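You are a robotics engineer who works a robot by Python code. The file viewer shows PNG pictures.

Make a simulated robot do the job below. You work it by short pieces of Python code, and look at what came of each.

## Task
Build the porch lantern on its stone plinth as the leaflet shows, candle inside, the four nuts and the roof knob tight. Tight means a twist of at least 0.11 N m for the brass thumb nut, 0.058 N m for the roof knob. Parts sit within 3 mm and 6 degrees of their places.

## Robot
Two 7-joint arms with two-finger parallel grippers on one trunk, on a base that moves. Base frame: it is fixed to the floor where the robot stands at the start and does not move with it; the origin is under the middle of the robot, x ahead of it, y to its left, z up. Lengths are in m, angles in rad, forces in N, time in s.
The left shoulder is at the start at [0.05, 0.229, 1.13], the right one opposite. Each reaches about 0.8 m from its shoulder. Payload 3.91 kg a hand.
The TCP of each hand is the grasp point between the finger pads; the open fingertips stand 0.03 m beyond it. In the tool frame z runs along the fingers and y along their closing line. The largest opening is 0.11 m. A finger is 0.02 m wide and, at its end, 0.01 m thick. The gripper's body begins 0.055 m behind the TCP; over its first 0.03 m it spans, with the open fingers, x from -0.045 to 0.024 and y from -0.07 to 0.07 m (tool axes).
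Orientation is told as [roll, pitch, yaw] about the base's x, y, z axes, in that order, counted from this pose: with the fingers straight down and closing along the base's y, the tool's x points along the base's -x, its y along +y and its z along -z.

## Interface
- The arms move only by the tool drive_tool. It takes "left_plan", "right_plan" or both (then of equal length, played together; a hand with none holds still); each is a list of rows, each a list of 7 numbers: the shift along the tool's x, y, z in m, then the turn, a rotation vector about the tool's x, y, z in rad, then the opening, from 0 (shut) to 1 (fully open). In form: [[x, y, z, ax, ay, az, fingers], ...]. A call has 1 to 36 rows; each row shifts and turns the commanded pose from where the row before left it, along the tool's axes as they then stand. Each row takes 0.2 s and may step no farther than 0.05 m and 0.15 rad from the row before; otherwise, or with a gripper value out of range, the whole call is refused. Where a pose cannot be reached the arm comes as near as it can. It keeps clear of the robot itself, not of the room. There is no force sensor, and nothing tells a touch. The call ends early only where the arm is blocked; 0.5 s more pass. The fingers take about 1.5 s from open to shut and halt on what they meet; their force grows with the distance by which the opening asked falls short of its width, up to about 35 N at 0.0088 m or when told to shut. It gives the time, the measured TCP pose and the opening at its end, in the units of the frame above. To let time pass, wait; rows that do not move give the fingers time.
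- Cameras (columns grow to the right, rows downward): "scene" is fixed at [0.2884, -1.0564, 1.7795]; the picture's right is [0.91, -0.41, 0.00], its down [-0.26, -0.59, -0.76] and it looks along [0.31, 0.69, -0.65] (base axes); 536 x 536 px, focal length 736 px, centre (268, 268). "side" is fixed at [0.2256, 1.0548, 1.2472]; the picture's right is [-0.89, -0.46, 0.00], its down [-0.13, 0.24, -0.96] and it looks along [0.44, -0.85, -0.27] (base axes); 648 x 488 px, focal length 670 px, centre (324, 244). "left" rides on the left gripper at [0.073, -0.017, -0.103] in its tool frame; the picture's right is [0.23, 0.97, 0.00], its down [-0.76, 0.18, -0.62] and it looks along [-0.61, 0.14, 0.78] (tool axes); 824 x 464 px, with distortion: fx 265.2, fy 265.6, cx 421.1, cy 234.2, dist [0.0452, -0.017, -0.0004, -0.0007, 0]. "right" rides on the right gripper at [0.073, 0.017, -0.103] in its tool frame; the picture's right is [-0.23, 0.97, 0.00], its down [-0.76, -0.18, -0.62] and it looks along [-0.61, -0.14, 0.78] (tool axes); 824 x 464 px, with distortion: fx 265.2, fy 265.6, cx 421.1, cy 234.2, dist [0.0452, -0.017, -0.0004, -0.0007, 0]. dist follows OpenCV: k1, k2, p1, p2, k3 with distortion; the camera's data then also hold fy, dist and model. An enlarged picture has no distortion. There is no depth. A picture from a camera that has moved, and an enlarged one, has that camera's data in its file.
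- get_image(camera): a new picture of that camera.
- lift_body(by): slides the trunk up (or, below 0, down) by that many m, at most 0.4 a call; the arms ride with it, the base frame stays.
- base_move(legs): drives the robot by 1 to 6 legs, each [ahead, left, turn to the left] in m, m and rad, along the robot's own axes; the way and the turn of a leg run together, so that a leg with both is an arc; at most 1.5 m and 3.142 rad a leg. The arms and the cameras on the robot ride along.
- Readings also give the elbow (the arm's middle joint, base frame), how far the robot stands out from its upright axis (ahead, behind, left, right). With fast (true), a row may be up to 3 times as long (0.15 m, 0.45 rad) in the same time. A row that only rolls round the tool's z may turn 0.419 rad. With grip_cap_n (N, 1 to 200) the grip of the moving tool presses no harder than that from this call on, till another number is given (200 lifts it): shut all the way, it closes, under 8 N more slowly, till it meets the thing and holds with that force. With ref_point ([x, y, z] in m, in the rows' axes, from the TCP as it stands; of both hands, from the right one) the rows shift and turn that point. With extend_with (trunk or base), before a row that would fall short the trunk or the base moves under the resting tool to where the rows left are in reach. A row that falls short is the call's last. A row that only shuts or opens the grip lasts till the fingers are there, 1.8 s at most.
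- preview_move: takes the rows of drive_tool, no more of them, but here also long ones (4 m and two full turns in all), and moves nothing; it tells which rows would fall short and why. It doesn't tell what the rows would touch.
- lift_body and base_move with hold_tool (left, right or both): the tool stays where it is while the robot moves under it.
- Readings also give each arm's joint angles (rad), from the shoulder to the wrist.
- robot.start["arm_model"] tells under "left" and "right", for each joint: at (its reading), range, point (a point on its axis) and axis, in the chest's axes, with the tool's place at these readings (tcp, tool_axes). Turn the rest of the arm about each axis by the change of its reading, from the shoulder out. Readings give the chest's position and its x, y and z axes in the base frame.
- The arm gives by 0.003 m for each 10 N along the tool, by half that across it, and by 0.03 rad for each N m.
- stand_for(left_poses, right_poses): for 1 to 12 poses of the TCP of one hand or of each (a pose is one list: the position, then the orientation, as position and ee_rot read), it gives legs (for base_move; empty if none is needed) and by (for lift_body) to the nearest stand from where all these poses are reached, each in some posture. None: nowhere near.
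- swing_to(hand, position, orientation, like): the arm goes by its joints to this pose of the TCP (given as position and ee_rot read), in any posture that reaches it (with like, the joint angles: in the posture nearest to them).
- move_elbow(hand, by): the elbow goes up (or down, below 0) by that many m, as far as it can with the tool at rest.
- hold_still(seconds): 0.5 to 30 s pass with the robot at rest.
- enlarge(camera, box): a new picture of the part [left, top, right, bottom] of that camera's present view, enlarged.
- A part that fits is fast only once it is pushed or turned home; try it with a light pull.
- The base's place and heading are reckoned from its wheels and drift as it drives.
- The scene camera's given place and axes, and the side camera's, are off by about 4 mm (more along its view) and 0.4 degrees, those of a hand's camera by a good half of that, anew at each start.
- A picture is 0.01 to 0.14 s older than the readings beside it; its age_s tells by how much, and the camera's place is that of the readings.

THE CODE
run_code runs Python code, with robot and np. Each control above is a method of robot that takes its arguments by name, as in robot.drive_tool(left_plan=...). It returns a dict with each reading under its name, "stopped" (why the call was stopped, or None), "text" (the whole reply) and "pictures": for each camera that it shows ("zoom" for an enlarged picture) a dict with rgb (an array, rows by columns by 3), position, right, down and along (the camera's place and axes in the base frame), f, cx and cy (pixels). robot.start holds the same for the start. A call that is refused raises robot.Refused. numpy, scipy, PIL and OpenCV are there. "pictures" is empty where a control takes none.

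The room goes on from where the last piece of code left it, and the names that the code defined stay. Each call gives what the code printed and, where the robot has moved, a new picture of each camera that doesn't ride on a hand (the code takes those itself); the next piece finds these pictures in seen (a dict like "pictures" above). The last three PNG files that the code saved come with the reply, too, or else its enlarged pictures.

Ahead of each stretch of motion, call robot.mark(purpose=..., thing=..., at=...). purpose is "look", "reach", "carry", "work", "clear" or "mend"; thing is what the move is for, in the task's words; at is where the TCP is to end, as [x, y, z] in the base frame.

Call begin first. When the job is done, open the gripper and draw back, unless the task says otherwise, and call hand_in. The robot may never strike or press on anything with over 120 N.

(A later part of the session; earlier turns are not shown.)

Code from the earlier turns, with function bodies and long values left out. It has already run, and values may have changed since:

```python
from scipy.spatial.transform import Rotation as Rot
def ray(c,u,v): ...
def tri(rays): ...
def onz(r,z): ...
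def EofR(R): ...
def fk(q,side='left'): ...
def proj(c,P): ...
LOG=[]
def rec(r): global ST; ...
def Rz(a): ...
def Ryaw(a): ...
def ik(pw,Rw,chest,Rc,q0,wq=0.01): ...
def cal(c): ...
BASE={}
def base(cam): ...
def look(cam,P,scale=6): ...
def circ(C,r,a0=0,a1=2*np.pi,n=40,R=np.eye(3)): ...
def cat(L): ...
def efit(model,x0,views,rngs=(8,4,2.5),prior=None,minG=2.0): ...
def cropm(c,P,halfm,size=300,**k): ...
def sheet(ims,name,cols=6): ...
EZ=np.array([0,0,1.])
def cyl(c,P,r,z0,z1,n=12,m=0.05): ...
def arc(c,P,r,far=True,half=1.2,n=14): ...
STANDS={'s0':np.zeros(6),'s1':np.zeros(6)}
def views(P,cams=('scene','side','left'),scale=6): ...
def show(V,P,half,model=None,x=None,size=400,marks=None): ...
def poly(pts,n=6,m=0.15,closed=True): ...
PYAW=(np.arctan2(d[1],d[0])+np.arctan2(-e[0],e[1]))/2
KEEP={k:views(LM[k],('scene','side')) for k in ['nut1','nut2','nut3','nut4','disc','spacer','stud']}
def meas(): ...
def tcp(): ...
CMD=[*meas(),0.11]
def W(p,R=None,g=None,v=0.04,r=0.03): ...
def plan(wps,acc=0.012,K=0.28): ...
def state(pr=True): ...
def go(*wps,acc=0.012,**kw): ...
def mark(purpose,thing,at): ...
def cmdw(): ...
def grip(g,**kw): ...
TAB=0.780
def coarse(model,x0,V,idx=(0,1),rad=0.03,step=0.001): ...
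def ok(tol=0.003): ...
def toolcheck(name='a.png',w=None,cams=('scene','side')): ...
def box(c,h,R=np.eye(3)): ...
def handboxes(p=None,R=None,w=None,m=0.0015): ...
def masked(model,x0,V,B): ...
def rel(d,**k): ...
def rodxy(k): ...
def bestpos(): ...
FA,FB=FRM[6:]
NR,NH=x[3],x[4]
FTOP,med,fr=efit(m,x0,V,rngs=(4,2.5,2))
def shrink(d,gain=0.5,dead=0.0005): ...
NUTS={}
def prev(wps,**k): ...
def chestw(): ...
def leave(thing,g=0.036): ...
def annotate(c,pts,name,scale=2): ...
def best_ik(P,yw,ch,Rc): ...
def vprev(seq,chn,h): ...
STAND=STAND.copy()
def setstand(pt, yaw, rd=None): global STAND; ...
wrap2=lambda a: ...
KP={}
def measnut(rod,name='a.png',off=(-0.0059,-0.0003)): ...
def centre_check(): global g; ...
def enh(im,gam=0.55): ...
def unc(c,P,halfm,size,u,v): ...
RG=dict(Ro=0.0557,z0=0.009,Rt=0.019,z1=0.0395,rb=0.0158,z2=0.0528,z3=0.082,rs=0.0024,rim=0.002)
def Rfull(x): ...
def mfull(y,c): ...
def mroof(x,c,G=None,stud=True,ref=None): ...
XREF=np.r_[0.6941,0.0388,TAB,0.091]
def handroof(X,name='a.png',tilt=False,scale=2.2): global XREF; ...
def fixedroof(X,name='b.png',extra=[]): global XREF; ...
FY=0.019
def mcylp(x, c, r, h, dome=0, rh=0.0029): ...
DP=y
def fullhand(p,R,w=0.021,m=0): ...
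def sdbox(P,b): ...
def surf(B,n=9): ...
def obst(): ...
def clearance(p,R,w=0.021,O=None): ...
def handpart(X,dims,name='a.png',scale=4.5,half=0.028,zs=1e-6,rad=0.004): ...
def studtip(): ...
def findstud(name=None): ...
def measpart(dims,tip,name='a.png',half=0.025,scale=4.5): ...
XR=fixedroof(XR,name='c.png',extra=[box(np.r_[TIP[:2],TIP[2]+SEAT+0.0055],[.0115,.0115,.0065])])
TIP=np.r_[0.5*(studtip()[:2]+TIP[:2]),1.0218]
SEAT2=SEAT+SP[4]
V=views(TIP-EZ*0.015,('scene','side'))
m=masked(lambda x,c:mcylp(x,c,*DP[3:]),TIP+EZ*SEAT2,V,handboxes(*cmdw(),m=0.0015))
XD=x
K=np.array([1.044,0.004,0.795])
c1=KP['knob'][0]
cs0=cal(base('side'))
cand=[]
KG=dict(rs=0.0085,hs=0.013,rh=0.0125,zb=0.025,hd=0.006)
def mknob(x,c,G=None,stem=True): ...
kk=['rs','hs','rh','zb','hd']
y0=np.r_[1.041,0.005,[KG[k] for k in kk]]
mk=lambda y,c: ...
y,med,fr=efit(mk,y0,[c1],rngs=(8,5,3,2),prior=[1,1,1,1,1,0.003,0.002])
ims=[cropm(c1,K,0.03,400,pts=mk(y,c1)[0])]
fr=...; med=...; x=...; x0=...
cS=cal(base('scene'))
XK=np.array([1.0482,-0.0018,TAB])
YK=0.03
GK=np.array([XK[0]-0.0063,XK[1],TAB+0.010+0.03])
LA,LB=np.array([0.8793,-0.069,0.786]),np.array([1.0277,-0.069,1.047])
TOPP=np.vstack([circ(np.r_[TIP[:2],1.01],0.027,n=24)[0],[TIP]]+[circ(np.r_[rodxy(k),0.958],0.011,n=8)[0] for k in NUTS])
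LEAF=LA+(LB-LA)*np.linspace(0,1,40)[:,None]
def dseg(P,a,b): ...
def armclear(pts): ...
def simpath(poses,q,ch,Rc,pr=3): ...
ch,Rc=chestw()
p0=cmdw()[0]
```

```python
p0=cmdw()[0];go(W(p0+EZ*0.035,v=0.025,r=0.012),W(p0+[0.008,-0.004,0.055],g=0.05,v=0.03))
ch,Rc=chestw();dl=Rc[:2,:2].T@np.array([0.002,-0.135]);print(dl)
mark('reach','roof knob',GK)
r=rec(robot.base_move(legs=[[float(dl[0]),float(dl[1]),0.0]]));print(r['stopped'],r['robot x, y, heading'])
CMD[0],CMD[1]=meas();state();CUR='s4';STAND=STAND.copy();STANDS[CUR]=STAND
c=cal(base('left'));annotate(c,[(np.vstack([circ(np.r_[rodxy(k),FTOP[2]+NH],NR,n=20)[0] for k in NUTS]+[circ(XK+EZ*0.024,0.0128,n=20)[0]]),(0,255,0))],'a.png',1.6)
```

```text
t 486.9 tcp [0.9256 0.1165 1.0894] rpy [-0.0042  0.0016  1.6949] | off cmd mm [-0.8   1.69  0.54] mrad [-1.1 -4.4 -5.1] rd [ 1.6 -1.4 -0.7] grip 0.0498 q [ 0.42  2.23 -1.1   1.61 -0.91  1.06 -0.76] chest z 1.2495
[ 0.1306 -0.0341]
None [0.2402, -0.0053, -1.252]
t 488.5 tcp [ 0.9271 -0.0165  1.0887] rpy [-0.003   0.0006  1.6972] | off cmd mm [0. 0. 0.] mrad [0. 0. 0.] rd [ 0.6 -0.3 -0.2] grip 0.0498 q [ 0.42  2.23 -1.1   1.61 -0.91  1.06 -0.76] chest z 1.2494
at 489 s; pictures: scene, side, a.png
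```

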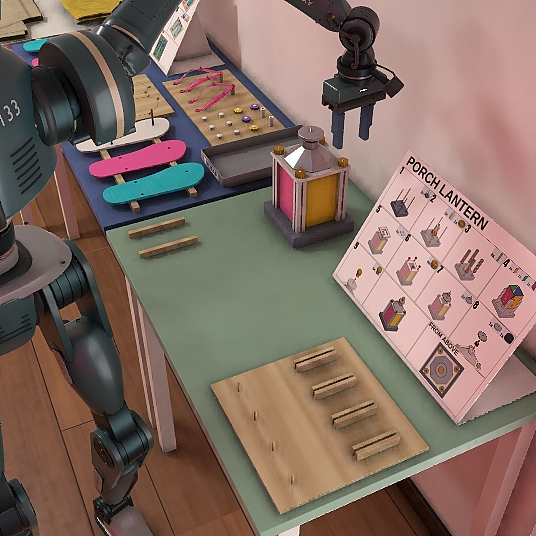

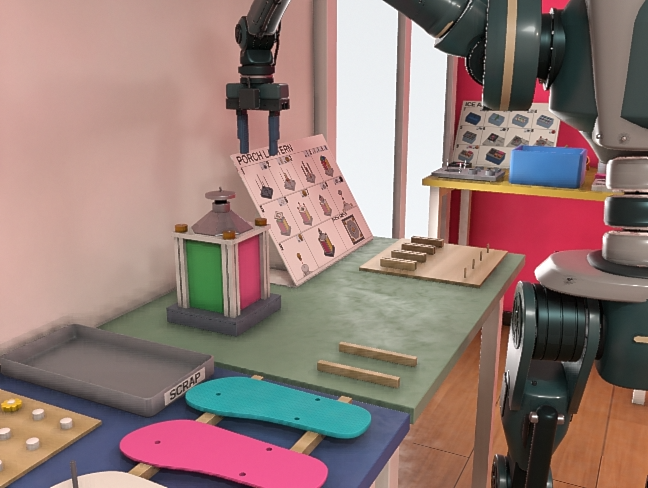

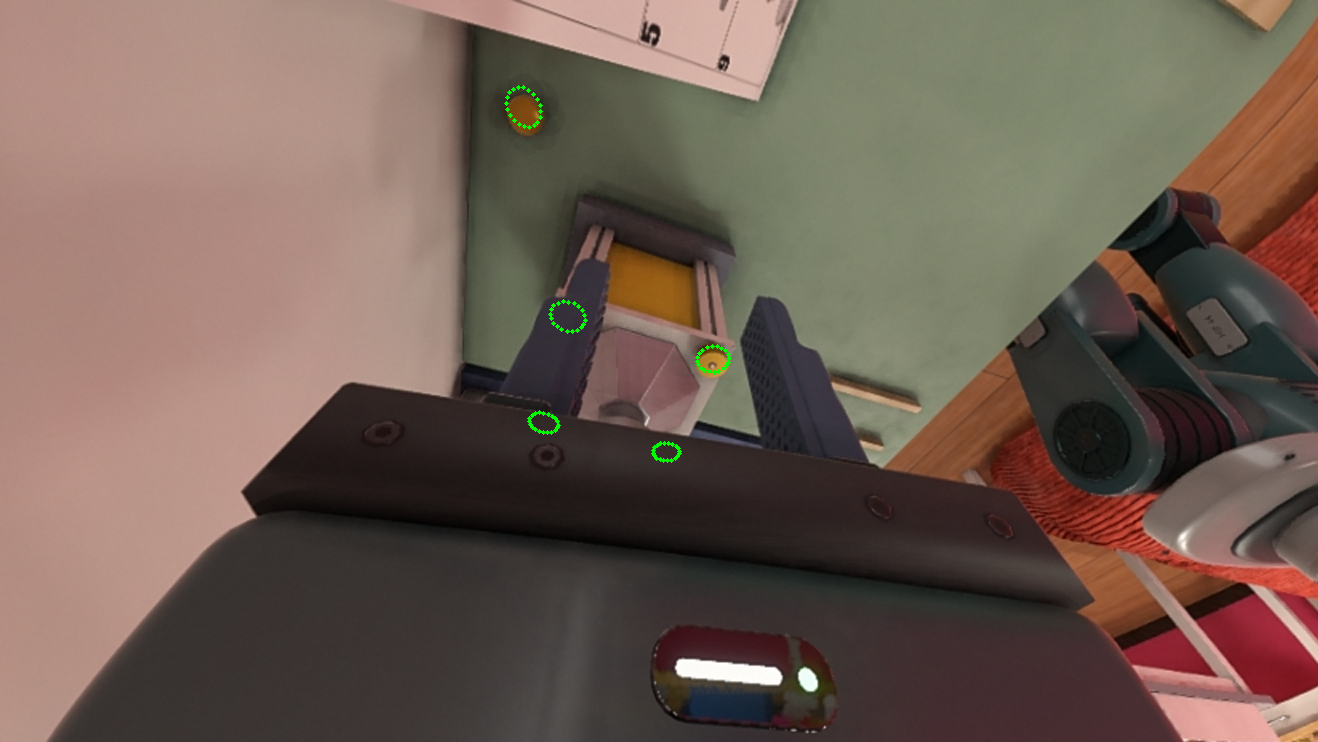

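```python
def handlantern2(name='b.png',rad=0.008):
    global XREF
    XREF=XR.copy();V=[cal(z) for z in [look('left',np.r_[FTOP[:2],0.93],2.5)] if z is not None];C=FTOP[:3]
    def mm(y,c):
        sq=np.array([[1,1,0],[-1,1,0],[-1,-1,0],[1,-1,0]]);R=Rz(FY)
        P,T_=cat([poly(sq*FA@R.T+C,24,0.03)]+[circ(np.r_[rodxy(k),FTOP[2]+NH],NR,n=24) for k in NUTS]+[mroof(XR,dict(c,position=c['position']),stud=False)]);Q=Rz(y[3])
        return (P-C)@Q.T+C+y[:3],T_@Q.T
    B=handboxes(m=0.004)+[box(np.r_[TIP[:2],1.008],[.027,.027,.005]),box(np.r_[TIP[:2],0.965],[.02,.02,.014])]
    m=masked(mm,np.zeros(4),V,B);y0=coarse(m,np.zeros(4),V,rad=rad,step=0.001)
    y,med,fr=efit(m,y0,V,rngs=(8,5,3,2),prior=[.005,.005,.001,.006]);p,R=tcp();Q=Rz(-y[3]);pt=C+Q@(p-C-y[:3])
    print('err',(y*1000).round(2),round(med,2),round(fr,2))
    if name: sheet([cropm(V[0],np.r_[FTOP[:2],0.93],0.1,700,pts=m(y,V[0])[0])],name)
    return pt,Q@R
for it in range(2):
    pt,Rt=handlantern2();setstand(pt,EofR(Rt)[2]);print(pt,STAND)
toolcheck('a.png');state();print(chestw()[0])
def handknob(X,name='c.png',scale=5,half=0.03,zs=1e-6,rad=0.004):
    global XK
    d0=tcp()[0]-bestpos();X0=np.array(X[:3],float)+d0;XK_=XK;XK=X0.copy();c=cal(look('left',X0+EZ*0.018,scale))
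    m=masked(lambda x,c:mknob(x,c),X0,[c],handboxes(m=0.0012));x0=coarse(m,X0,[c],rad=rad,step=0.0004)
    x,med,fr=efit(m,x0,[c],rngs=(5,4,3),prior=[1,1,zs]);p,R=tcp();d=x-p
    print('knob from tool',(d*1000).round(2),'in tool',(R.T@d*1000).round(2),'at',(bestpos()+d).round(4),round(med,2),round(fr,2))
    im=cropm(c,x+EZ*0.018,half,450,pts=m(x,c)[0],label='left');XK=XK_
    if name: sheet([im],name)
    return d,fr,im
d,fr,im=handknob(XK,scale=6)
```

```text
err [-1.58  4.79 -0.2   1.86] 0.13 0.93
[ 0.9284 -0.0213  1.0889] [ 0.004  -0.0298  0.     -0.0001  0.0001 -0.0477]
err [-0.03  0.01 -0.22 -0.55] 0.13 0.92
[ 0.9285 -0.0213  1.0889] [ 0.0041 -0.0299  0.     -0.0001  0.0001 -0.0472]
t 488.5 tcp [ 0.9285 -0.0213  1.0887] rpy [-0.003   0.0006  1.6959] | off cmd mm [0. 0. 0.] mrad [0. 0. 0.] rd [ 0.6 -0.3 -0.2] grip 0.0498 q [ 0.42  2.23 -1.1   1.61 -0.91  1.06 -0.76] chest z 1.2494
[ 0.2443 -0.0067  1.2495]
knob from tool [ 119.92   19.8  -308.63] in tool [  -4.88 -120.53  308.98] at [ 1.0486 -0.0016  0.78  ] 0.2 0.98
at 489 s; pictures: b.png, a.png, c.png
```

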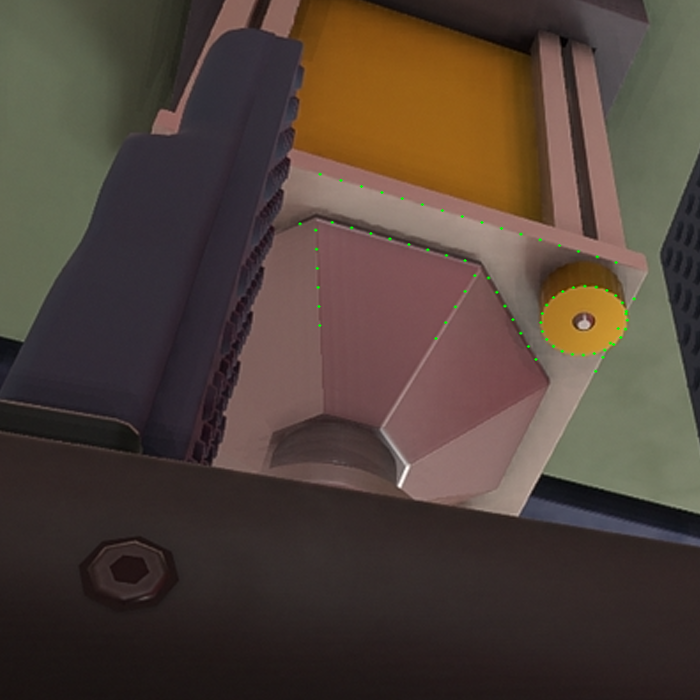

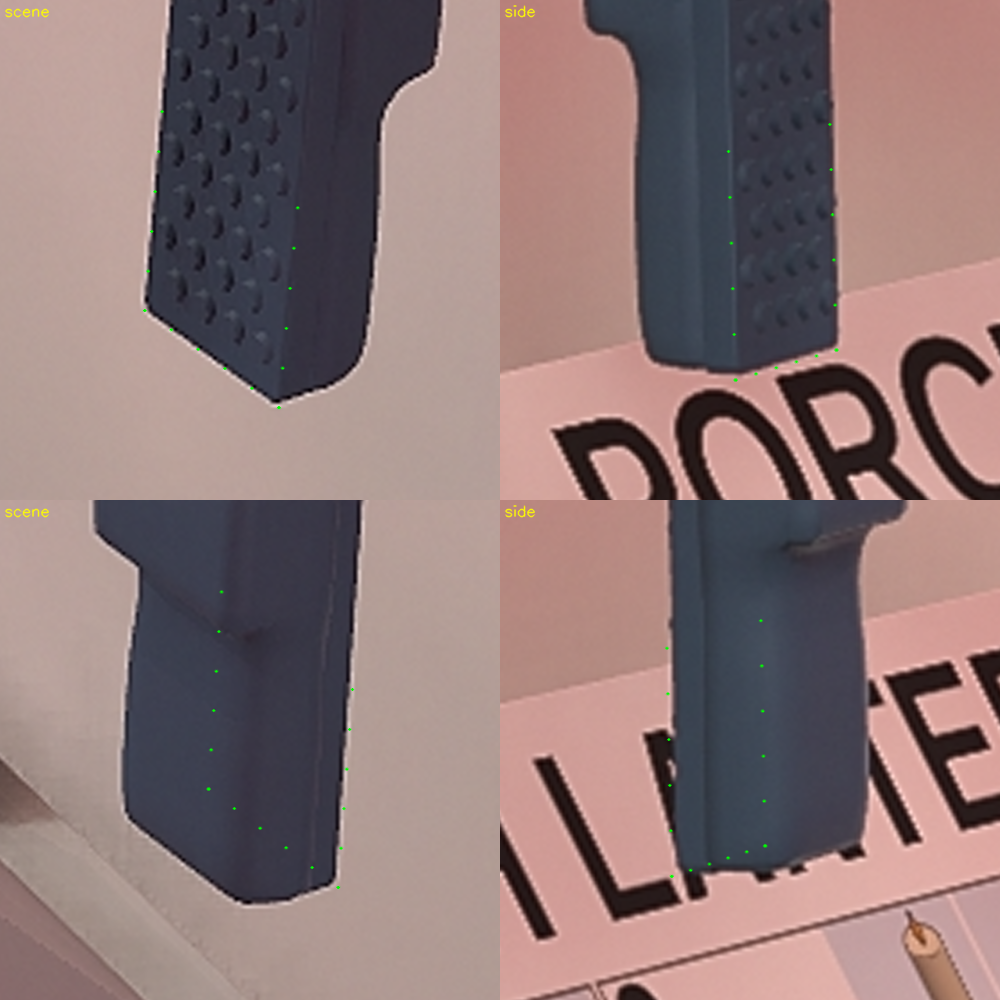

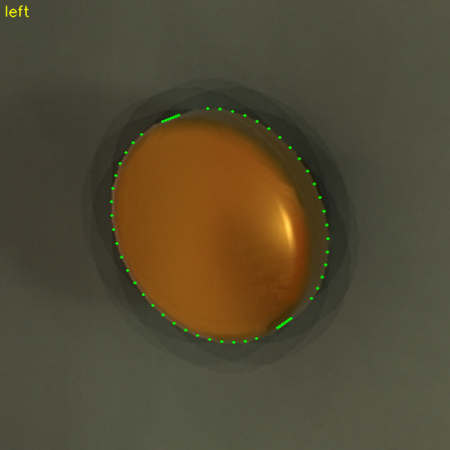

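```python
XK=np.array([1.0484,-0.0017,TAB]);c=cal(base('left'))
for uv in[(470,60),(468,120),(466,220),(463,340)]: print('back edge',onz(ray(c,uv[0]/1.6,uv[1]/1.6),TAB).round(4))
nrm=np.cross(LB-LA,Rz(PYAW)@[0,1,0])
for uv in[(758,99),(600,57),(395,3)]:
    o,d_=ray(c,uv[0]/1.6,uv[1]/1.6);print('leaflet edge',(o+d_*((LA-o)@nrm)/(d_@nrm)).round(4))
u_=(LB-LA)/np.linalg.norm(LB-LA);v_=Rz(PYAW)@[0,1,0];u_=u_-v_*(u_@v_);u_/=np.linalg.norm(u_)
def obst2():
    O=obst();O['leaflet']=box((LA+LB)/2+[0,0.002,0]-v_*0.2,[0.152,0.2,0.004],np.stack([u_,v_,np.cross(u_,v_)],1));O.pop('tray');return O
YK=0.03;GK=np.array([XK[0]-0.0065,XK[1],TAB+0.010+0.03]);ch,Rc=chestw()
w1=[W([0.985,0.005,1.085],0.8,0.044,r=0.05),W([1.03,0.012,1.065],YK)]
print(prev(w1),[min(clearance(p,R,O=obst2()).values()) for p,R,g in plan(w1)])
for dz in(-0.06,-0.075):
    q=simpath(plan(w1),ST['left_joint angles'],ch,Rc,0)
    A=np.array([1.03,0.012,1.065+dz]);poses=[(A+(GK+EZ*0.04-A)*t,Ryaw(YK),0) for t in np.linspace(0,1,7)]+[(GK+EZ*z,Ryaw(YK),0) for z in(0.02,0)]
    simpath(poses,q,ch+EZ*dz,Rc,2)
for p,R,g in poses[::2]: print(clearance(p,R,O=obst2()))
```

```text
back edge [ 1.0982 -0.0183  0.78  ]
back edge [1.0975 0.0236 0.78  ]
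back edge [1.0947 0.1095 0.78  ]
back edge [1.09   0.2535 0.78  ]
leaflet edge [ 0.8803 -0.0742  0.7876]
leaflet edge [ 0.9826 -0.0714  0.9676]
leaflet edge [ 1.0258 -0.0697  1.0437]
(16, 'every row is in reach') [70.3, 67.8, 64.0, 59.4, 55.4, 52.2, 49.9, 48.1, 46.3, 44.3, 41.3, 33.1, 26.1, 21.4, 18.8, 18.0]
[1.03  0.012 1.005] [ 0.64  1.88 -1.12  1.02 -1.11  1.33 -2.66] 0.0 elbow [0.758 0.124 1.257] clear top,leaflet [167, 129]
[1.034 0.007 0.957] [ 0.63  1.8  -1.2   0.98 -1.08  1.24 -2.68] 0.0 elbow [0.767 0.112 1.236] clear top,leaflet [134, 86]
[1.038 0.003 0.908] [ 0.61  1.7  -1.27  0.9  -1.04  1.15 -2.71] 0.0 elbow [0.775 0.096 1.211] clear top,leaflet [100, 49]
[ 1.042 -0.002  0.86 ] [ 0.58  1.58 -1.31  0.77 -1.    1.09 -2.76] 0.0 elbow [0.781 0.076 1.178] clear top,leaflet [71, 29]
[ 1.042 -0.002  0.82 ] [ 0.54  1.47 -1.33  0.64 -0.94  1.05 -2.82] 0.0 elbow [0.782 0.059 1.148] clear top,leaflet [50, 32]
[1.03  0.012 0.99 ] [ 0.64  1.88 -1.12  1.02 -1.11  1.33 -2.66] 0.0 elbow [0.758 0.124 1.242] clear top,leaflet [153, 116]
[1.034 0.007 0.947] [ 0.63  1.81 -1.19  0.98 -1.09  1.25 -2.67] 0.0 elbow [0.766 0.113 1.223] clear top,leaflet [124, 78]
[1.038 0.003 0.903] [ 0.62  1.72 -1.25  0.91 -1.06  1.17 -2.7 ] 0.0 elbow [0.774 0.099 1.2  ] clear top,leaflet [94, 46]
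[ 1.042 -0.002  0.86 ] [ 0.59  1.61 -1.29  0.8  -1.02  1.12 -2.74] 0.0 elbow [0.78  0.081 1.172] clear top,leaflet [68, 29]
[ 1.042 -0.002  0.82 ] [ 0.55  1.51 -1.32  0.7  -0.96  1.07 -2.8 ] 0.0 elbow [0.782 0.066 1.145] clear top,leaflet [47, 33]
{'lantern': 38.7, 'plinth': 152.5, 'wall': 18.0, 'top': 66.9, 'leaflet': 21.5}
{'lantern': 41.6, 'plinth': 110.6, 'wall': 14.1, 'top': 68.2, 'leaflet': 16.7}
{'lantern': 30.8, 'plinth': 71.1, 'wall': 10.2, 'top': 73.8, 'leaflet': 14.3}
{'lantern': 34.9, 'plinth': 41.3, 'wall': 6.3, 'top': 79.4, 'leaflet': 30.2}
{'lantern': 34.9, 'plinth': 33.4, 'wall': 6.3, 'top': 87.6, 'leaflet': 26.9}
at 489 s; pictures: scene, side
```

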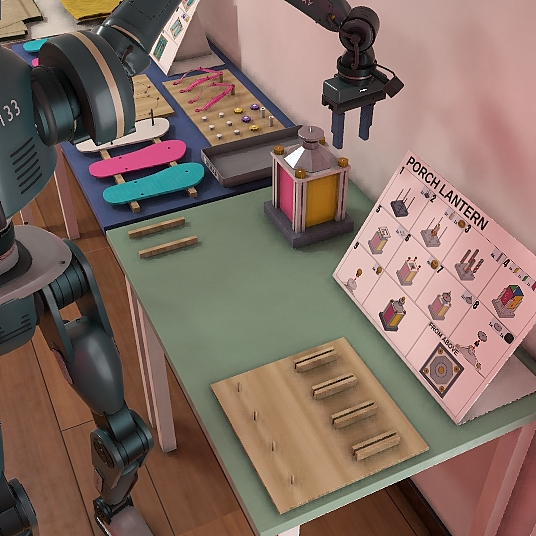

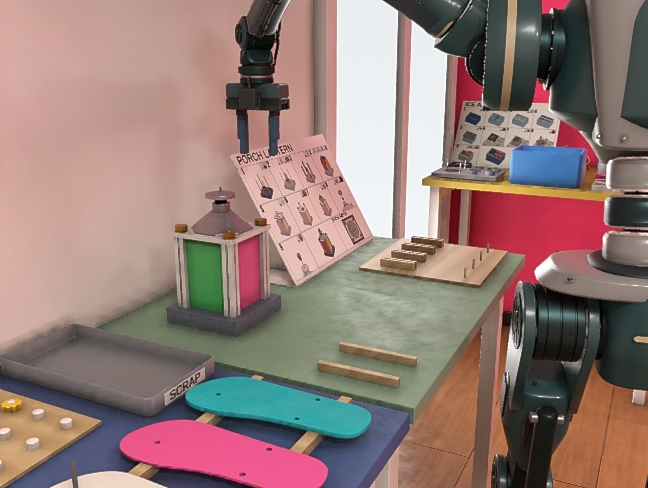

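```python
YK=0.05;w1=[W([0.985,0.005,1.085],0.8,0.044,r=0.05),W([1.03,0.014,1.065],YK)];go(*w1)
r=rec(robot.lift_body(by=-0.07));CMD[0]=CMD[0]+[0,0,-0.07];state();ok(0.006)
d,fr,im=handknob(XK,scale=6);assert np.linalg.norm((bestpos()+d-XK)[:2])<0.003
wps=[W([1.036,0.012,0.895],r=0.02,v=0.03),W(GK+[-0.001,0.001,0.045],r=0.01,v=0.02),W(GK+[-0.0005,0,0.024],v=0.012)]
print(prev(wps),[min(clearance(p,R,O=obst2()).values()) for p,R,g in plan(wps,0.008)])
go(*wps,acc=0.008);d,fr,im=handknob(XK)
ch,Rc=chestw();pts=ch+fk(ST['left_joint angles'])[2]@Rc.T;print(pts[3],armclear(pts))
```

```text
t 492.0 tcp [1.0307 0.0115 1.0653] rpy [-0.005  -0.0013  0.0485] | off cmd mm [ 0.69 -2.5   0.29] mrad [-4.9 -1.5 -1.5] rd [-0.2  0.7  0.4] grip 0.0444 q [ 0.64  1.89 -1.12  1.03 -1.1   1.32 -2.64] chest z 1.2495
t 493.4 tcp [1.0308 0.0125 0.9972] rpy [-0.0037 -0.0037  0.0526] | off cmd mm [ 0.79 -1.45  2.19] mrad [-3.5 -3.9  2.5] rd [-0.8 -0.6 -0.1] grip 0.0444 q [ 0.64  1.89 -1.12  1.03 -1.11  1.33 -2.64] chest z 1.1774
knob from tool [  18.6   -14.69 -216.08] in tool [-17.   -14.85 216.2 ] at [ 1.0488 -0.0016  0.78  ] 0.23 0.92
(9, 'every row is in reach') [17.5, 16.8, 15.8, 14.4, 12.8, 10.6, 8.0, 6.9, 6.6, 6.5]
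t 495.8 tcp [ 1.0403 -0.0032  0.8444] rpy [-0.0049 -0.0027  0.0517] | off cmd mm [-1.13 -1.55  0.4 ] mrad [-4.8 -2.9  1.6] rd [ 0.7  0.8 -0.3] grip 0.0444 q [ 0.6   1.58 -1.34  0.78 -0.99  1.08 -2.74] chest z 1.1774
knob from tool [  7.24   0.41 -64.13] in tool [-7.08  0.36 64.15] at [ 1.0482 -0.0019  0.78  ] 0.39 0.93
[0.782  0.0762 1.1657] [60, 29]
at 496 s; pictures: scene, side, c.png
```

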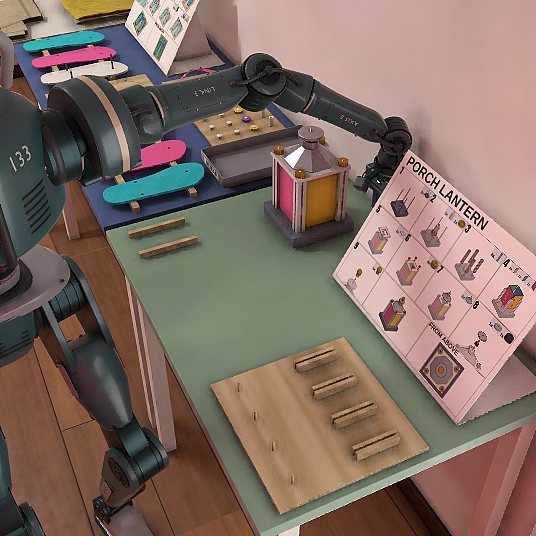

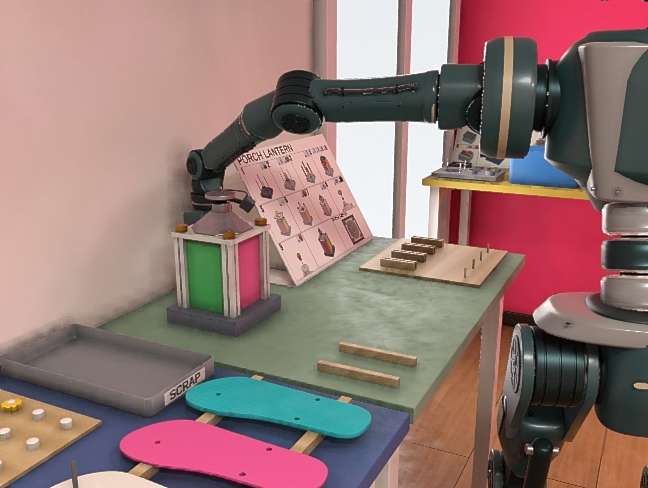

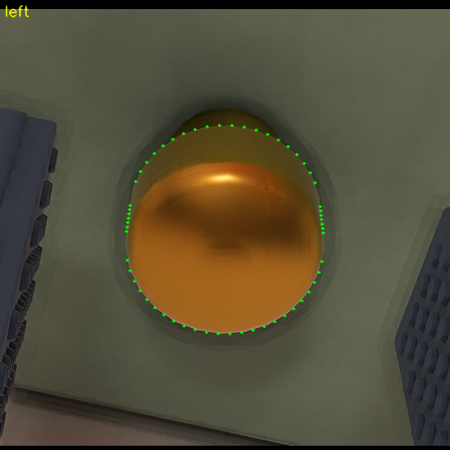

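```python
go(rel([0.0009,0.0002,d[2]+0.040],v=0.008),acc=0.006);ok(0.006);d,fr,im=handknob(XK);t_=tcp()[1].T@d;assert -0.0075<t_[0]<-0.004 and abs(t_[1])<0.002
grip(0.0,grip_cap_n=15);assert 0.023<ST['left_grip_width']<0.027
d,fr,im=handknob(XK);DIN=tcp()[1].T@d
```

```text
t 497.0 tcp [ 1.0433 -0.0032  0.821 ] rpy [-0.0061 -0.      0.0517] | off cmd mm [ 1.01 -1.73  1.11] mrad [-6.  -0.3  1.7] rd [-0.3 -0.6  0.6] grip 0.0444 q [ 0.57  1.51 -1.35  0.69 -0.95  1.06 -2.78] chest z 1.1774
knob from tool [  5.32   1.27 -40.56] in tool [-5.38  1.24 40.55] at [ 1.048  -0.0012  0.78  ] 0.41 0.87
t 498.6 tcp [ 1.0437 -0.0036  0.8197] rpy [-0.0038 -0.0029  0.0528] | off cmd mm [ 1.44 -2.11 -0.14] mrad [-3.7 -3.1  2.8] rd [-0.3 -0.   1.6] grip 0.0248 q [ 0.57  1.51 -1.35  0.69 -0.95  1.06 -2.78] chest z 1.1774
knob from tool [  5.35  -0.15 -40.2 ] in tool [-5.22 -0.28 40.22] at [ 1.0483 -0.0027  0.78  ] 0.52 0.75
at 499 s; pictures: scene, side, c.png
```

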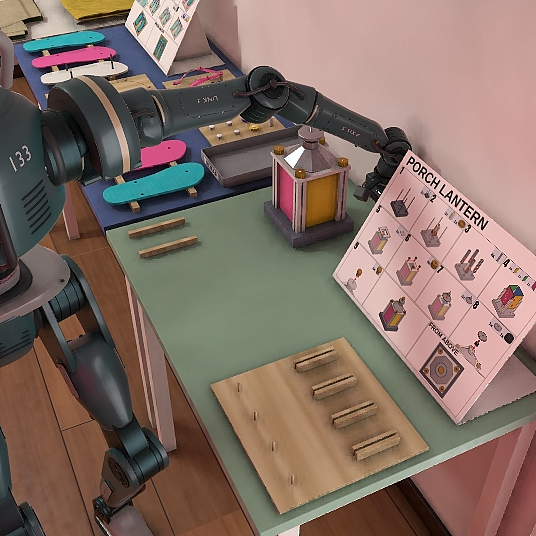

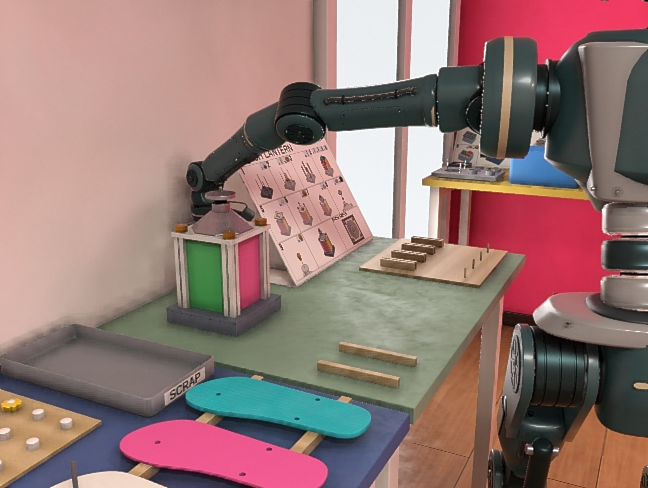

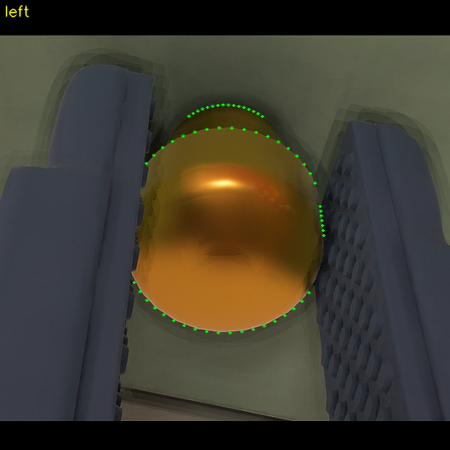

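```python
yw=5.2;T=TIP+[0,0,0.0042]-Ryaw(yw)@DIN;p0=cmdw()[0]
wps=[W(p0+[-0.002,0.002,0.025],v=0.015,r=0.012),W([1.034,0.012,0.895],r=0.02),W([1.022,0.018,1.0],r=0.04),W([0.99,0.04,1.075],0.9,r=0.05),W([0.955,0.08,1.088],3.0,r=0.05),W(T+EZ*0.02,yw,r=0.012),W(T,v=0.008)]
ps=plan(wps);print(prev(wps),[min(clearance(p,R,0.013,O=obst2()).values()) for p,R,g in ps])
ch,Rc=chestw();simpath(ps,ST['left_joint angles'],ch,Rc,5)
```

```text
(46, 'every row is in reach') [6.1, 7.4, 10.2, 14.5, 19.0, 23.5, 28.0, 32.1, 37.0, 42.4, 42.9, 44.1, 45.4, 43.7, 41.5, 40.1, 39.6, 39.8, 40.4, 40.4, 40.2, 36.6, 31.5, 28.3, 27.1, 27.9, 30.8, 32.4, 35.5, 35.7, 35.6, 35.5, 35.4, 35.3, 35.2, 35.1, 34.9, 34.8, 34.7, 34.6, 34.5, 34.4, 34.3, 29.4, 19.4, 14.2]
[ 1.042 -0.001  0.826] [ 0.57  1.53 -1.35  0.72 -0.96  1.06 -2.77] 0.0 elbow [0.783 0.068 1.152] clear top,leaflet [50, 33]
[1.024 0.017 0.98 ] [ 0.6   1.91 -1.17  1.08 -1.04  1.26 -2.63] 0.0 elbow [0.756 0.126 1.253] clear top,leaflet [148, 110]
[0.998 0.034 1.056] [ 0.53  2.12 -1.11  1.21 -0.94  1.32 -2.02] 0.0 elbow [0.725 0.144 1.309] clear top,leaflet [206, 186]
[0.982 0.049 1.078] [ 0.45  2.24 -1.15  1.29 -0.8   1.28 -1.4 ] 0.0 elbow [0.706 0.142 1.342] clear top,leaflet [223, 215]
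[0.971 0.062 1.082] [ 0.35  2.33 -1.22  1.34 -0.64  1.2  -0.79] 0.0 elbow [0.693 0.129 1.367] clear top,leaflet [222, 227]
[0.959 0.076 1.087] [ 0.23  2.41 -1.3   1.39 -0.45  1.12 -0.22] 0.0 elbow [0.682 0.108 1.39 ] clear top,leaflet [221, 240]
[0.947 0.089 1.088] [ 0.1   2.47 -1.4   1.44 -0.23  1.06  0.31] 0.0 elbow [0.675 0.08  1.407] clear top,leaflet [219, 251]
[0.934 0.103 1.087] [-0.04  2.51 -1.49  1.49 -0.01  1.02  0.82] 0.0 elbow [0.674 0.049 1.417] clear top,leaflet [216, 262]
[0.922 0.116 1.086] [-0.24  2.54 -1.61  1.53  0.31  1.03  1.26] 0.6 elbow [0.681 0.003 1.414] clear top,leaflet [214, 273]
[0.916 0.123 1.066] [-0.39  2.51 -1.65  1.58  0.51  1.02  1.43] 0.0 elbow [ 0.696 -0.025  1.398] clear top,leaflet [194, 265]
at 499 s; pictures: scene, side
```

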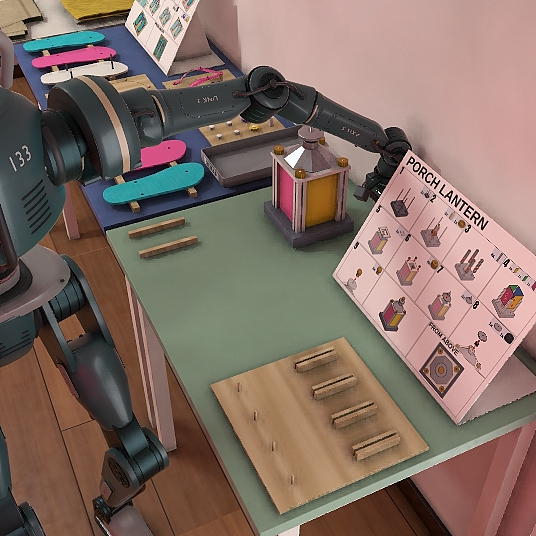

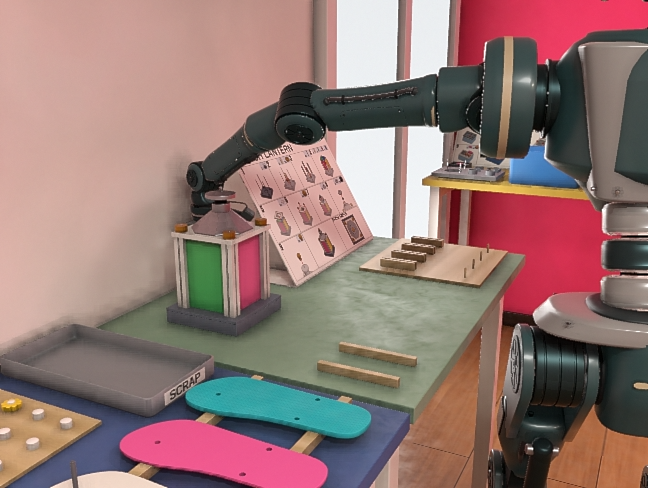

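```python
mark('carry','roof knob',T-EZ*0.013)
go(W(p0+[-0.002,0.002,0.025],v=0.015,r=0.012),W([1.034,0.012,0.895],r=0.02),W([1.028,0.016,0.94]))
r=rec(robot.lift_body(by=0.07));CMD[0]=CMD[0]+[0,0,0.07];state();ok(0.006);assert ST['left_grip_width']>0.023
yw=5.3;T=TIP+[0,0,0.0042]-Ryaw(yw)@DIN
w1=[W([0.99,0.04,1.075],0.75,r=0.05),W([0.955,0.08,1.088],2.6,r=0.05),W(T+[0.004,-0.004,0.021],4.45)]
print(prev(w1),[min(clearance(p,R,0.013,O=obst2()).values()) for p,R,g in plan(w1)]);go(*w1)
go(W(T+EZ*0.012,yw,r=0.006),W(T,v=0.008))
def measknob(name='a.png',half=0.028):
    global XK
    p,R=tcp();X=bestpos()+R@DIN;d,fr,im=handknob(X,None,rad=0.002);X=bestpos()+d;XK=X.copy()
    V=views(X+EZ*0.008,('scene','side'));m=masked(lambda x,c:mknob(x,c),X,V,handboxes(*cmdw(),m=0.0015));best=None
    for dz in(-0.001,0,0.001):
        x0=coarse(m,X+EZ*dz,V,rad=0.002,step=0.0005);x,med,fr=efit(m,x0,V,rngs=(3,2));s=fr-0.2*med
        if best is None or s>best[0]: best=(s,x,fr)
    _,x,fr=best;print('bottom-tip by readings',((X-TIP)*1000).round(2),'by fixed',((x-TIP)*1000).round(2),round(fr,2),'by cmd',((cmdw()[0]+cmdw()[1]@DIN-TIP)*1000).round(2))
    if name: sheet(show(V,X+EZ*0.008,half,m,x,450,marks=circ(TIP,0.0015,n=10)[0])+[im],name)
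    return x-TIP,fr
e,fr=measknob()
```

```text
t 500.4 tcp [1.0281 0.0152 0.9422] rpy [-0.0053 -0.0016  0.0524] | off cmd mm [ 0.11 -0.84  2.21] mrad [-5.2 -1.9  2.4] rd [ 1.7 -2.  -0.4] grip 0.0248 q [ 0.6   1.84 -1.24  1.03 -1.02  1.18 -2.66] chest z 1.1774
t 501.8 tcp [1.0284 0.014  1.0094] rpy [-0.0056 -0.0027  0.0525] | off cmd mm [ 0.36 -1.97 -0.62] mrad [-5.5 -3.   2.5] rd [-0.2  0.3  1.5] grip 0.0248 q [ 0.65  1.83 -1.26  1.03 -1.05  1.19 -2.66] chest z 1.247
(35, 'every row is in reach') [20.4, 22.8, 27.2, 33.7, 41.2, 45.9, 47.6, 45.2, 41.6, 39.0, 37.4, 36.7, 36.9, 37.5, 37.5, 37.5, 37.9, 37.6, 35.4, 33.8, 34.1, 35.9, 35.8, 35.8, 35.7, 35.7, 35.6, 35.5, 35.5, 35.4, 35.4, 35.3, 35.3, 35.2, 35.2]
t 509.1 tcp [0.9192 0.1168 1.0881] rpy [ 0.    -0.004 -1.838] | off cmd mm [-0.38 -1.71  0.84] mrad [-3.9  1.  -4.8] rd [ 1.9 -0.1 -2. ] grip 0.0248 q [-0.06  2.42 -1.55  1.59  0.06  0.83  1.01] chest z 1.2469
t 511.6 tcp [0.9154 0.1203 1.0659] rpy [ 0.002  -0.0008 -0.9846] | off cmd mm [-0.18 -2.27 -0.36] mrad [ 0.4 -2.1 -1.4] rd [0.5 0.5 0.2] grip 0.0248 q [-0.27  2.38 -1.56  1.62  0.37  0.8   1.63] chest z 1.2469
knob from tool [  2.49  -4.53 -40.21] in tool [-5.12 -0.51 40.21] at [0.9181 0.117  1.0259] 0.62 0.64
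bottom-tip by readings [-0.14 -1.04  4.07] by fixed [ 0.08 -2.23  2.81] 0.92 by cmd [0.  0.  4.2]
at 512 s; pictures: scene, side, a.png
```

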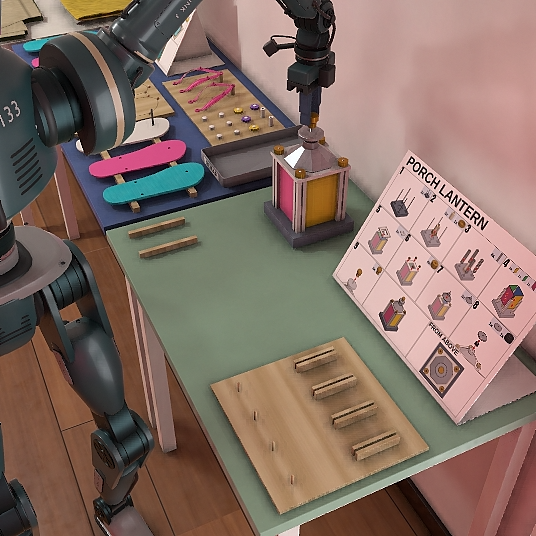

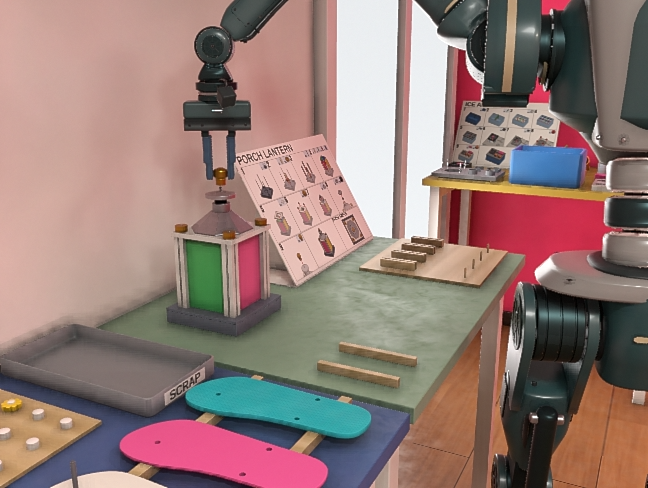

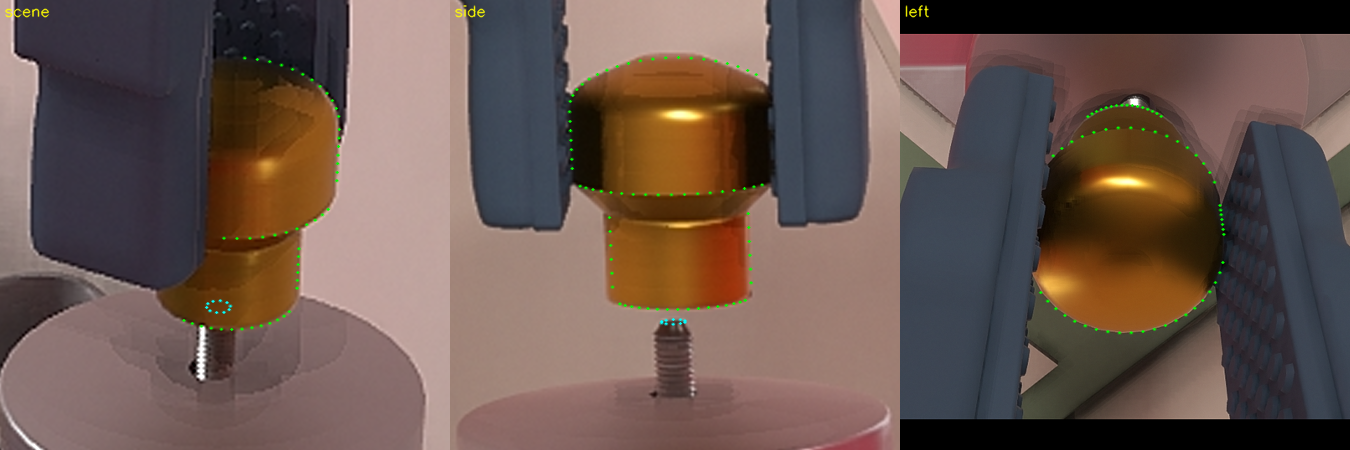

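```python
X=TIP+e;V=views(X+EZ*0.012,('scene','side'))
def mknob2(x,c,G=None):
    G=KG if G is None else G;R=Rot.from_rotvec([x[3],x[4],0]).as_matrix() if len(x)>3 else np.eye(3);cc=dict(c,position=R.T@(c['position']-x[:3]));z=np.zeros(3)
    L=[cyl(cc,z,G['rh'],G['hs']+0.001,G['zb']-0.001,9),arc(cc,EZ*G['hs'],G['rh'],False,1.25,20),cyl(cc,z,G['rs'],0.001,0.0095 if c['name']=='side' else 0.008,9),arc(cc,z,G['rs'],False,1.25,24)]
    P,T_=cat(L);return P@R.T+x[:3],T_@R.T
kk2=['rs','hs','rh'];mk=lambda y,c:mknob2(y[:5],c,dict(KG,**dict(zip(kk2,y[5:]))))
y0=np.r_[X,0,0,0.009,KG['hs'],KG['rh']];m=masked(mk,y0,V,handboxes(*cmdw(),m=0.0018))
y,med,fr=efit(m,y0,V,rngs=(4,3,2),prior=[1,1,1,0.05,0.05,1,1,1]);print(((y[:3]-TIP)*1000).round(2),y[3:].round(4),med,fr);KG.update(zip(kk2,y[5:]))
ms=masked(lambda x,c:cyl(c,x[:3],RG['rs'],-0.0075,-0.002,12),TIP,V,[box(y[:3]+EZ*0.005,[.008,.008,.005])]);xs,med,fr=efit(ms,TIP,V,rngs=(3,2),prior=[.001,.001,1e-6]);print('stud',(xs-TIP)*1000,med,fr)
sheet([cropm(c,X+EZ*0.008,0.025,650,pts=m(y,c)[0],marks=ms(xs,c)[0]) for c in V],'a.png')
```

```text
[ 0.52 -1.67  2.81] [ 0.0185 -0.0067  0.0086  0.0149  0.0126] 0.14907155386558046 0.9606299212598425
stud [0.0184 0.1125 0.    ] 0.24176028483551362 0.7333333333333333
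at 512 s; pictures: a.png
```

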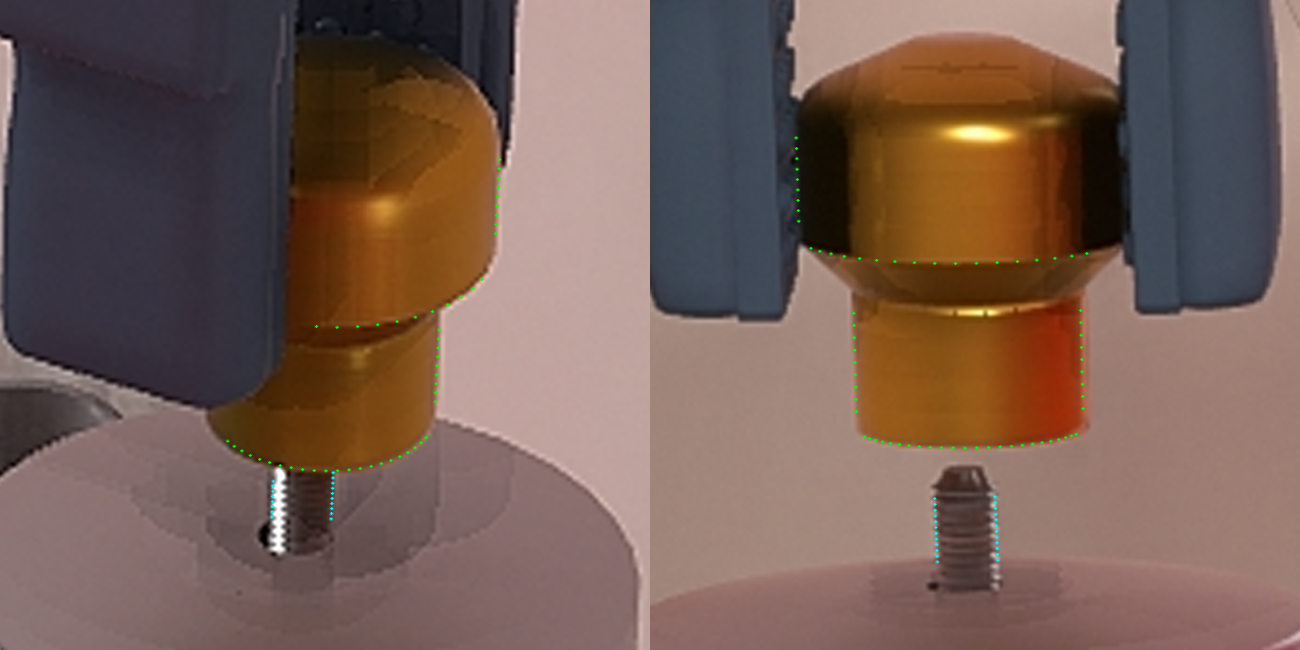

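```python
TIP[1]+=0.0001
def measknob(name='a.png',guess=None,half=0.027,hand=True):
    X=bestpos()+tcp()[1]@DIN+KB if guess is None else np.array(guess)
    V=views(X+EZ*0.010,('scene','side'));m=masked(mknob2,np.r_[X,0,0],V,handboxes(*cmdw(),m=0.0018));best=None
    for dz in(-0.0012,0,0.0012):
        x0=coarse(m,np.r_[X+EZ*dz,0,0],V,rad=0.002 if guess is None else 0.0005,step=0.0005);x,med,fr=efit(m,x0,V,rngs=(3,2),prior=[1,1,1,0.01,0.01] if guess is None else [.0004,.0004,1,0.005,0.005]);s=fr-0.2*med
        if best is None or s>best[0]: best=(s,x,fr)
    _,x,fr=best;print('foot-tip by fixed',((x[:3]-TIP)*1000).round(2),'tilt',x[3:].round(3),round(fr,2),'by cmd',((cmdw()[0]+cmdw()[1]@DIN-TIP)*1000).round(2),'gap to disc',round((x[2]-DTOP)*1000,2))
    ims=show(V,X+EZ*0.008,half,m,x,450,marks=circ(TIP,0.0015,n=10)[0]);Ph=x[:3]+EZ*0.018+tcp()[0]-bestpos();z=look('left',Ph,4.5)
    if z is not None: ims.append(cropm(cal(z),Ph,0.028,450))
    if name: sheet(ims,name)
    return x[:3]-TIP,fr
DTOP=XD[2]+DP[4]+DP[5];KB=np.array([0.0004,-0.0007,-0.001]);e=y[:3]-TIP;print(DTOP-TIP[2])
for it in range(2):
    if np.linalg.norm(e[:2])<0.0008: break
    go(rel(np.r_[-shrink(e[:2]),-max(e[2]-0.0018,0)],v=0.003),acc=0.003);e,fr=measknob()
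```

```text
-0.008980061083644575
t 512.2 tcp [0.9137 0.1217 1.0668] rpy [ 0.0022 -0.0013 -0.9839] | off cmd mm [-1.56 -2.17  1.59] mrad [ 0.1 -2.5 -0.7] rd [ 1.4  1.1 -1.3] grip 0.0248 q [-0.26  2.38 -1.56  1.62  0.37  0.8   1.63] chest z 1.2469
foot-tip by fixed [-0.06 -0.54  2.7 ] tilt [ 0.017 -0.007] 0.95 by cmd [-0.38  1.19  3.19] gap to disc 11.68
at 512 s; pictures: scene, side, a.png
```

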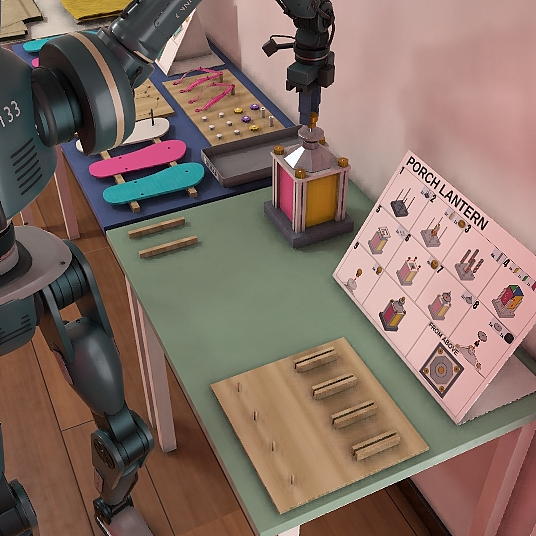

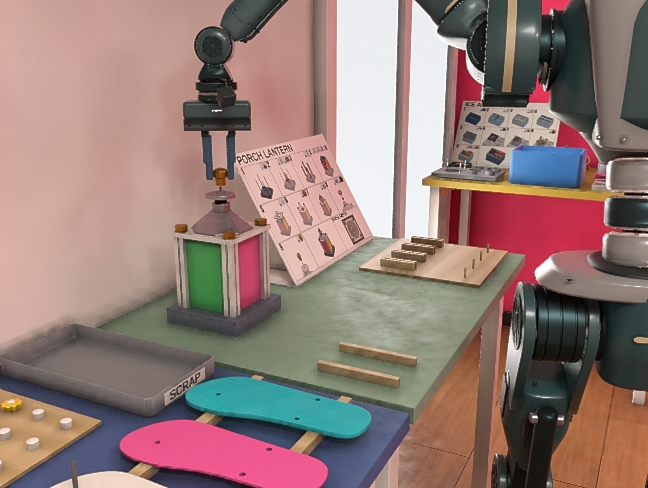

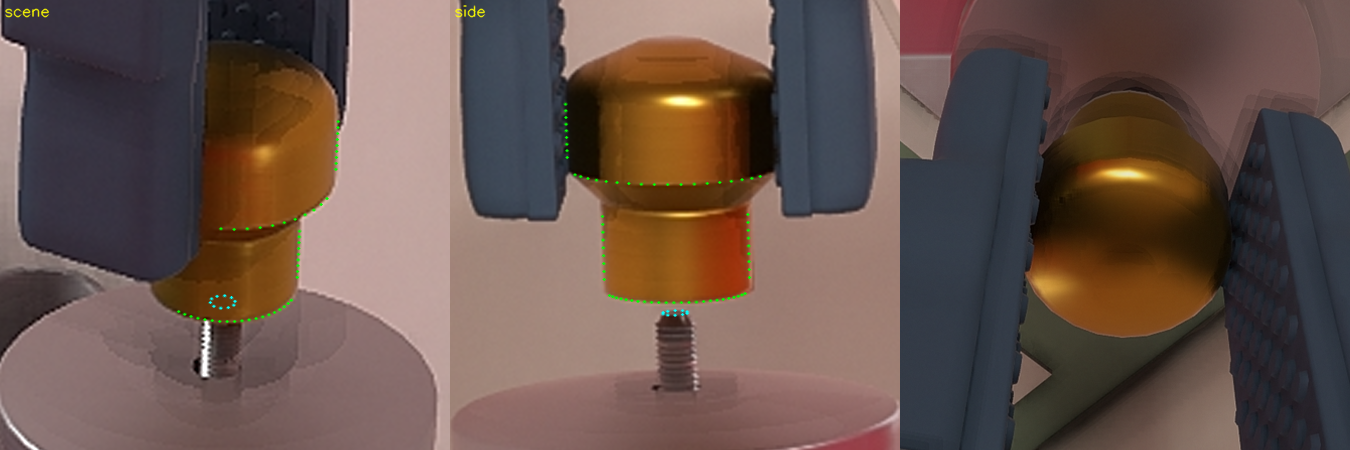

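```python
KB=np.array([0.0004,-0.0007,-0.0008])
go(rel([0,0.0003,-e[2]-0.003],v=0.003),acc=0.003);e,fr=measknob('b.png');assert e[2]<-0.0015
go(rel([0,0,-0.0035],v=0.003),acc=0.003);e,fr=measknob('a.png',guess=TIP+[0,0,-0.0052])
```

```text
t 513.2 tcp [0.9156 0.1222 1.0614] rpy [ 0.0048 -0.001  -0.9849] | off cmd mm [ 0.32 -1.94  1.91] mrad [ 1.8 -4.6 -1.7] rd [-0.7  0.2  0. ] grip 0.0248 q [-0.27  2.37 -1.56  1.62  0.37  0.78  1.63] chest z 1.2469
foot-tip by fixed [-0.13 -0.63 -2.49] tilt [ 0.019 -0.006] 0.98 by cmd [-0.38  1.49 -2.51] gap to disc 6.49
t 514.0 tcp [0.915  0.1205 1.0582] rpy [ 0.001  -0.0025 -0.984 ] | off cmd mm [-0.24 -3.62  2.16] mrad [-1.5 -2.2 -0.8] rd [0.7 1.3 0.1] grip 0.0248 q [-0.26  2.36 -1.56  1.61  0.37  0.78  1.63] chest z 1.247
foot-tip by fixed [-0.02 -0.36 -5.6 ] tilt [ 0.017 -0.   ] 0.96 by cmd [-0.38  1.49 -6.01] gap to disc 3.38
at 514 s; pictures: scene, side, b.png, a.png
```

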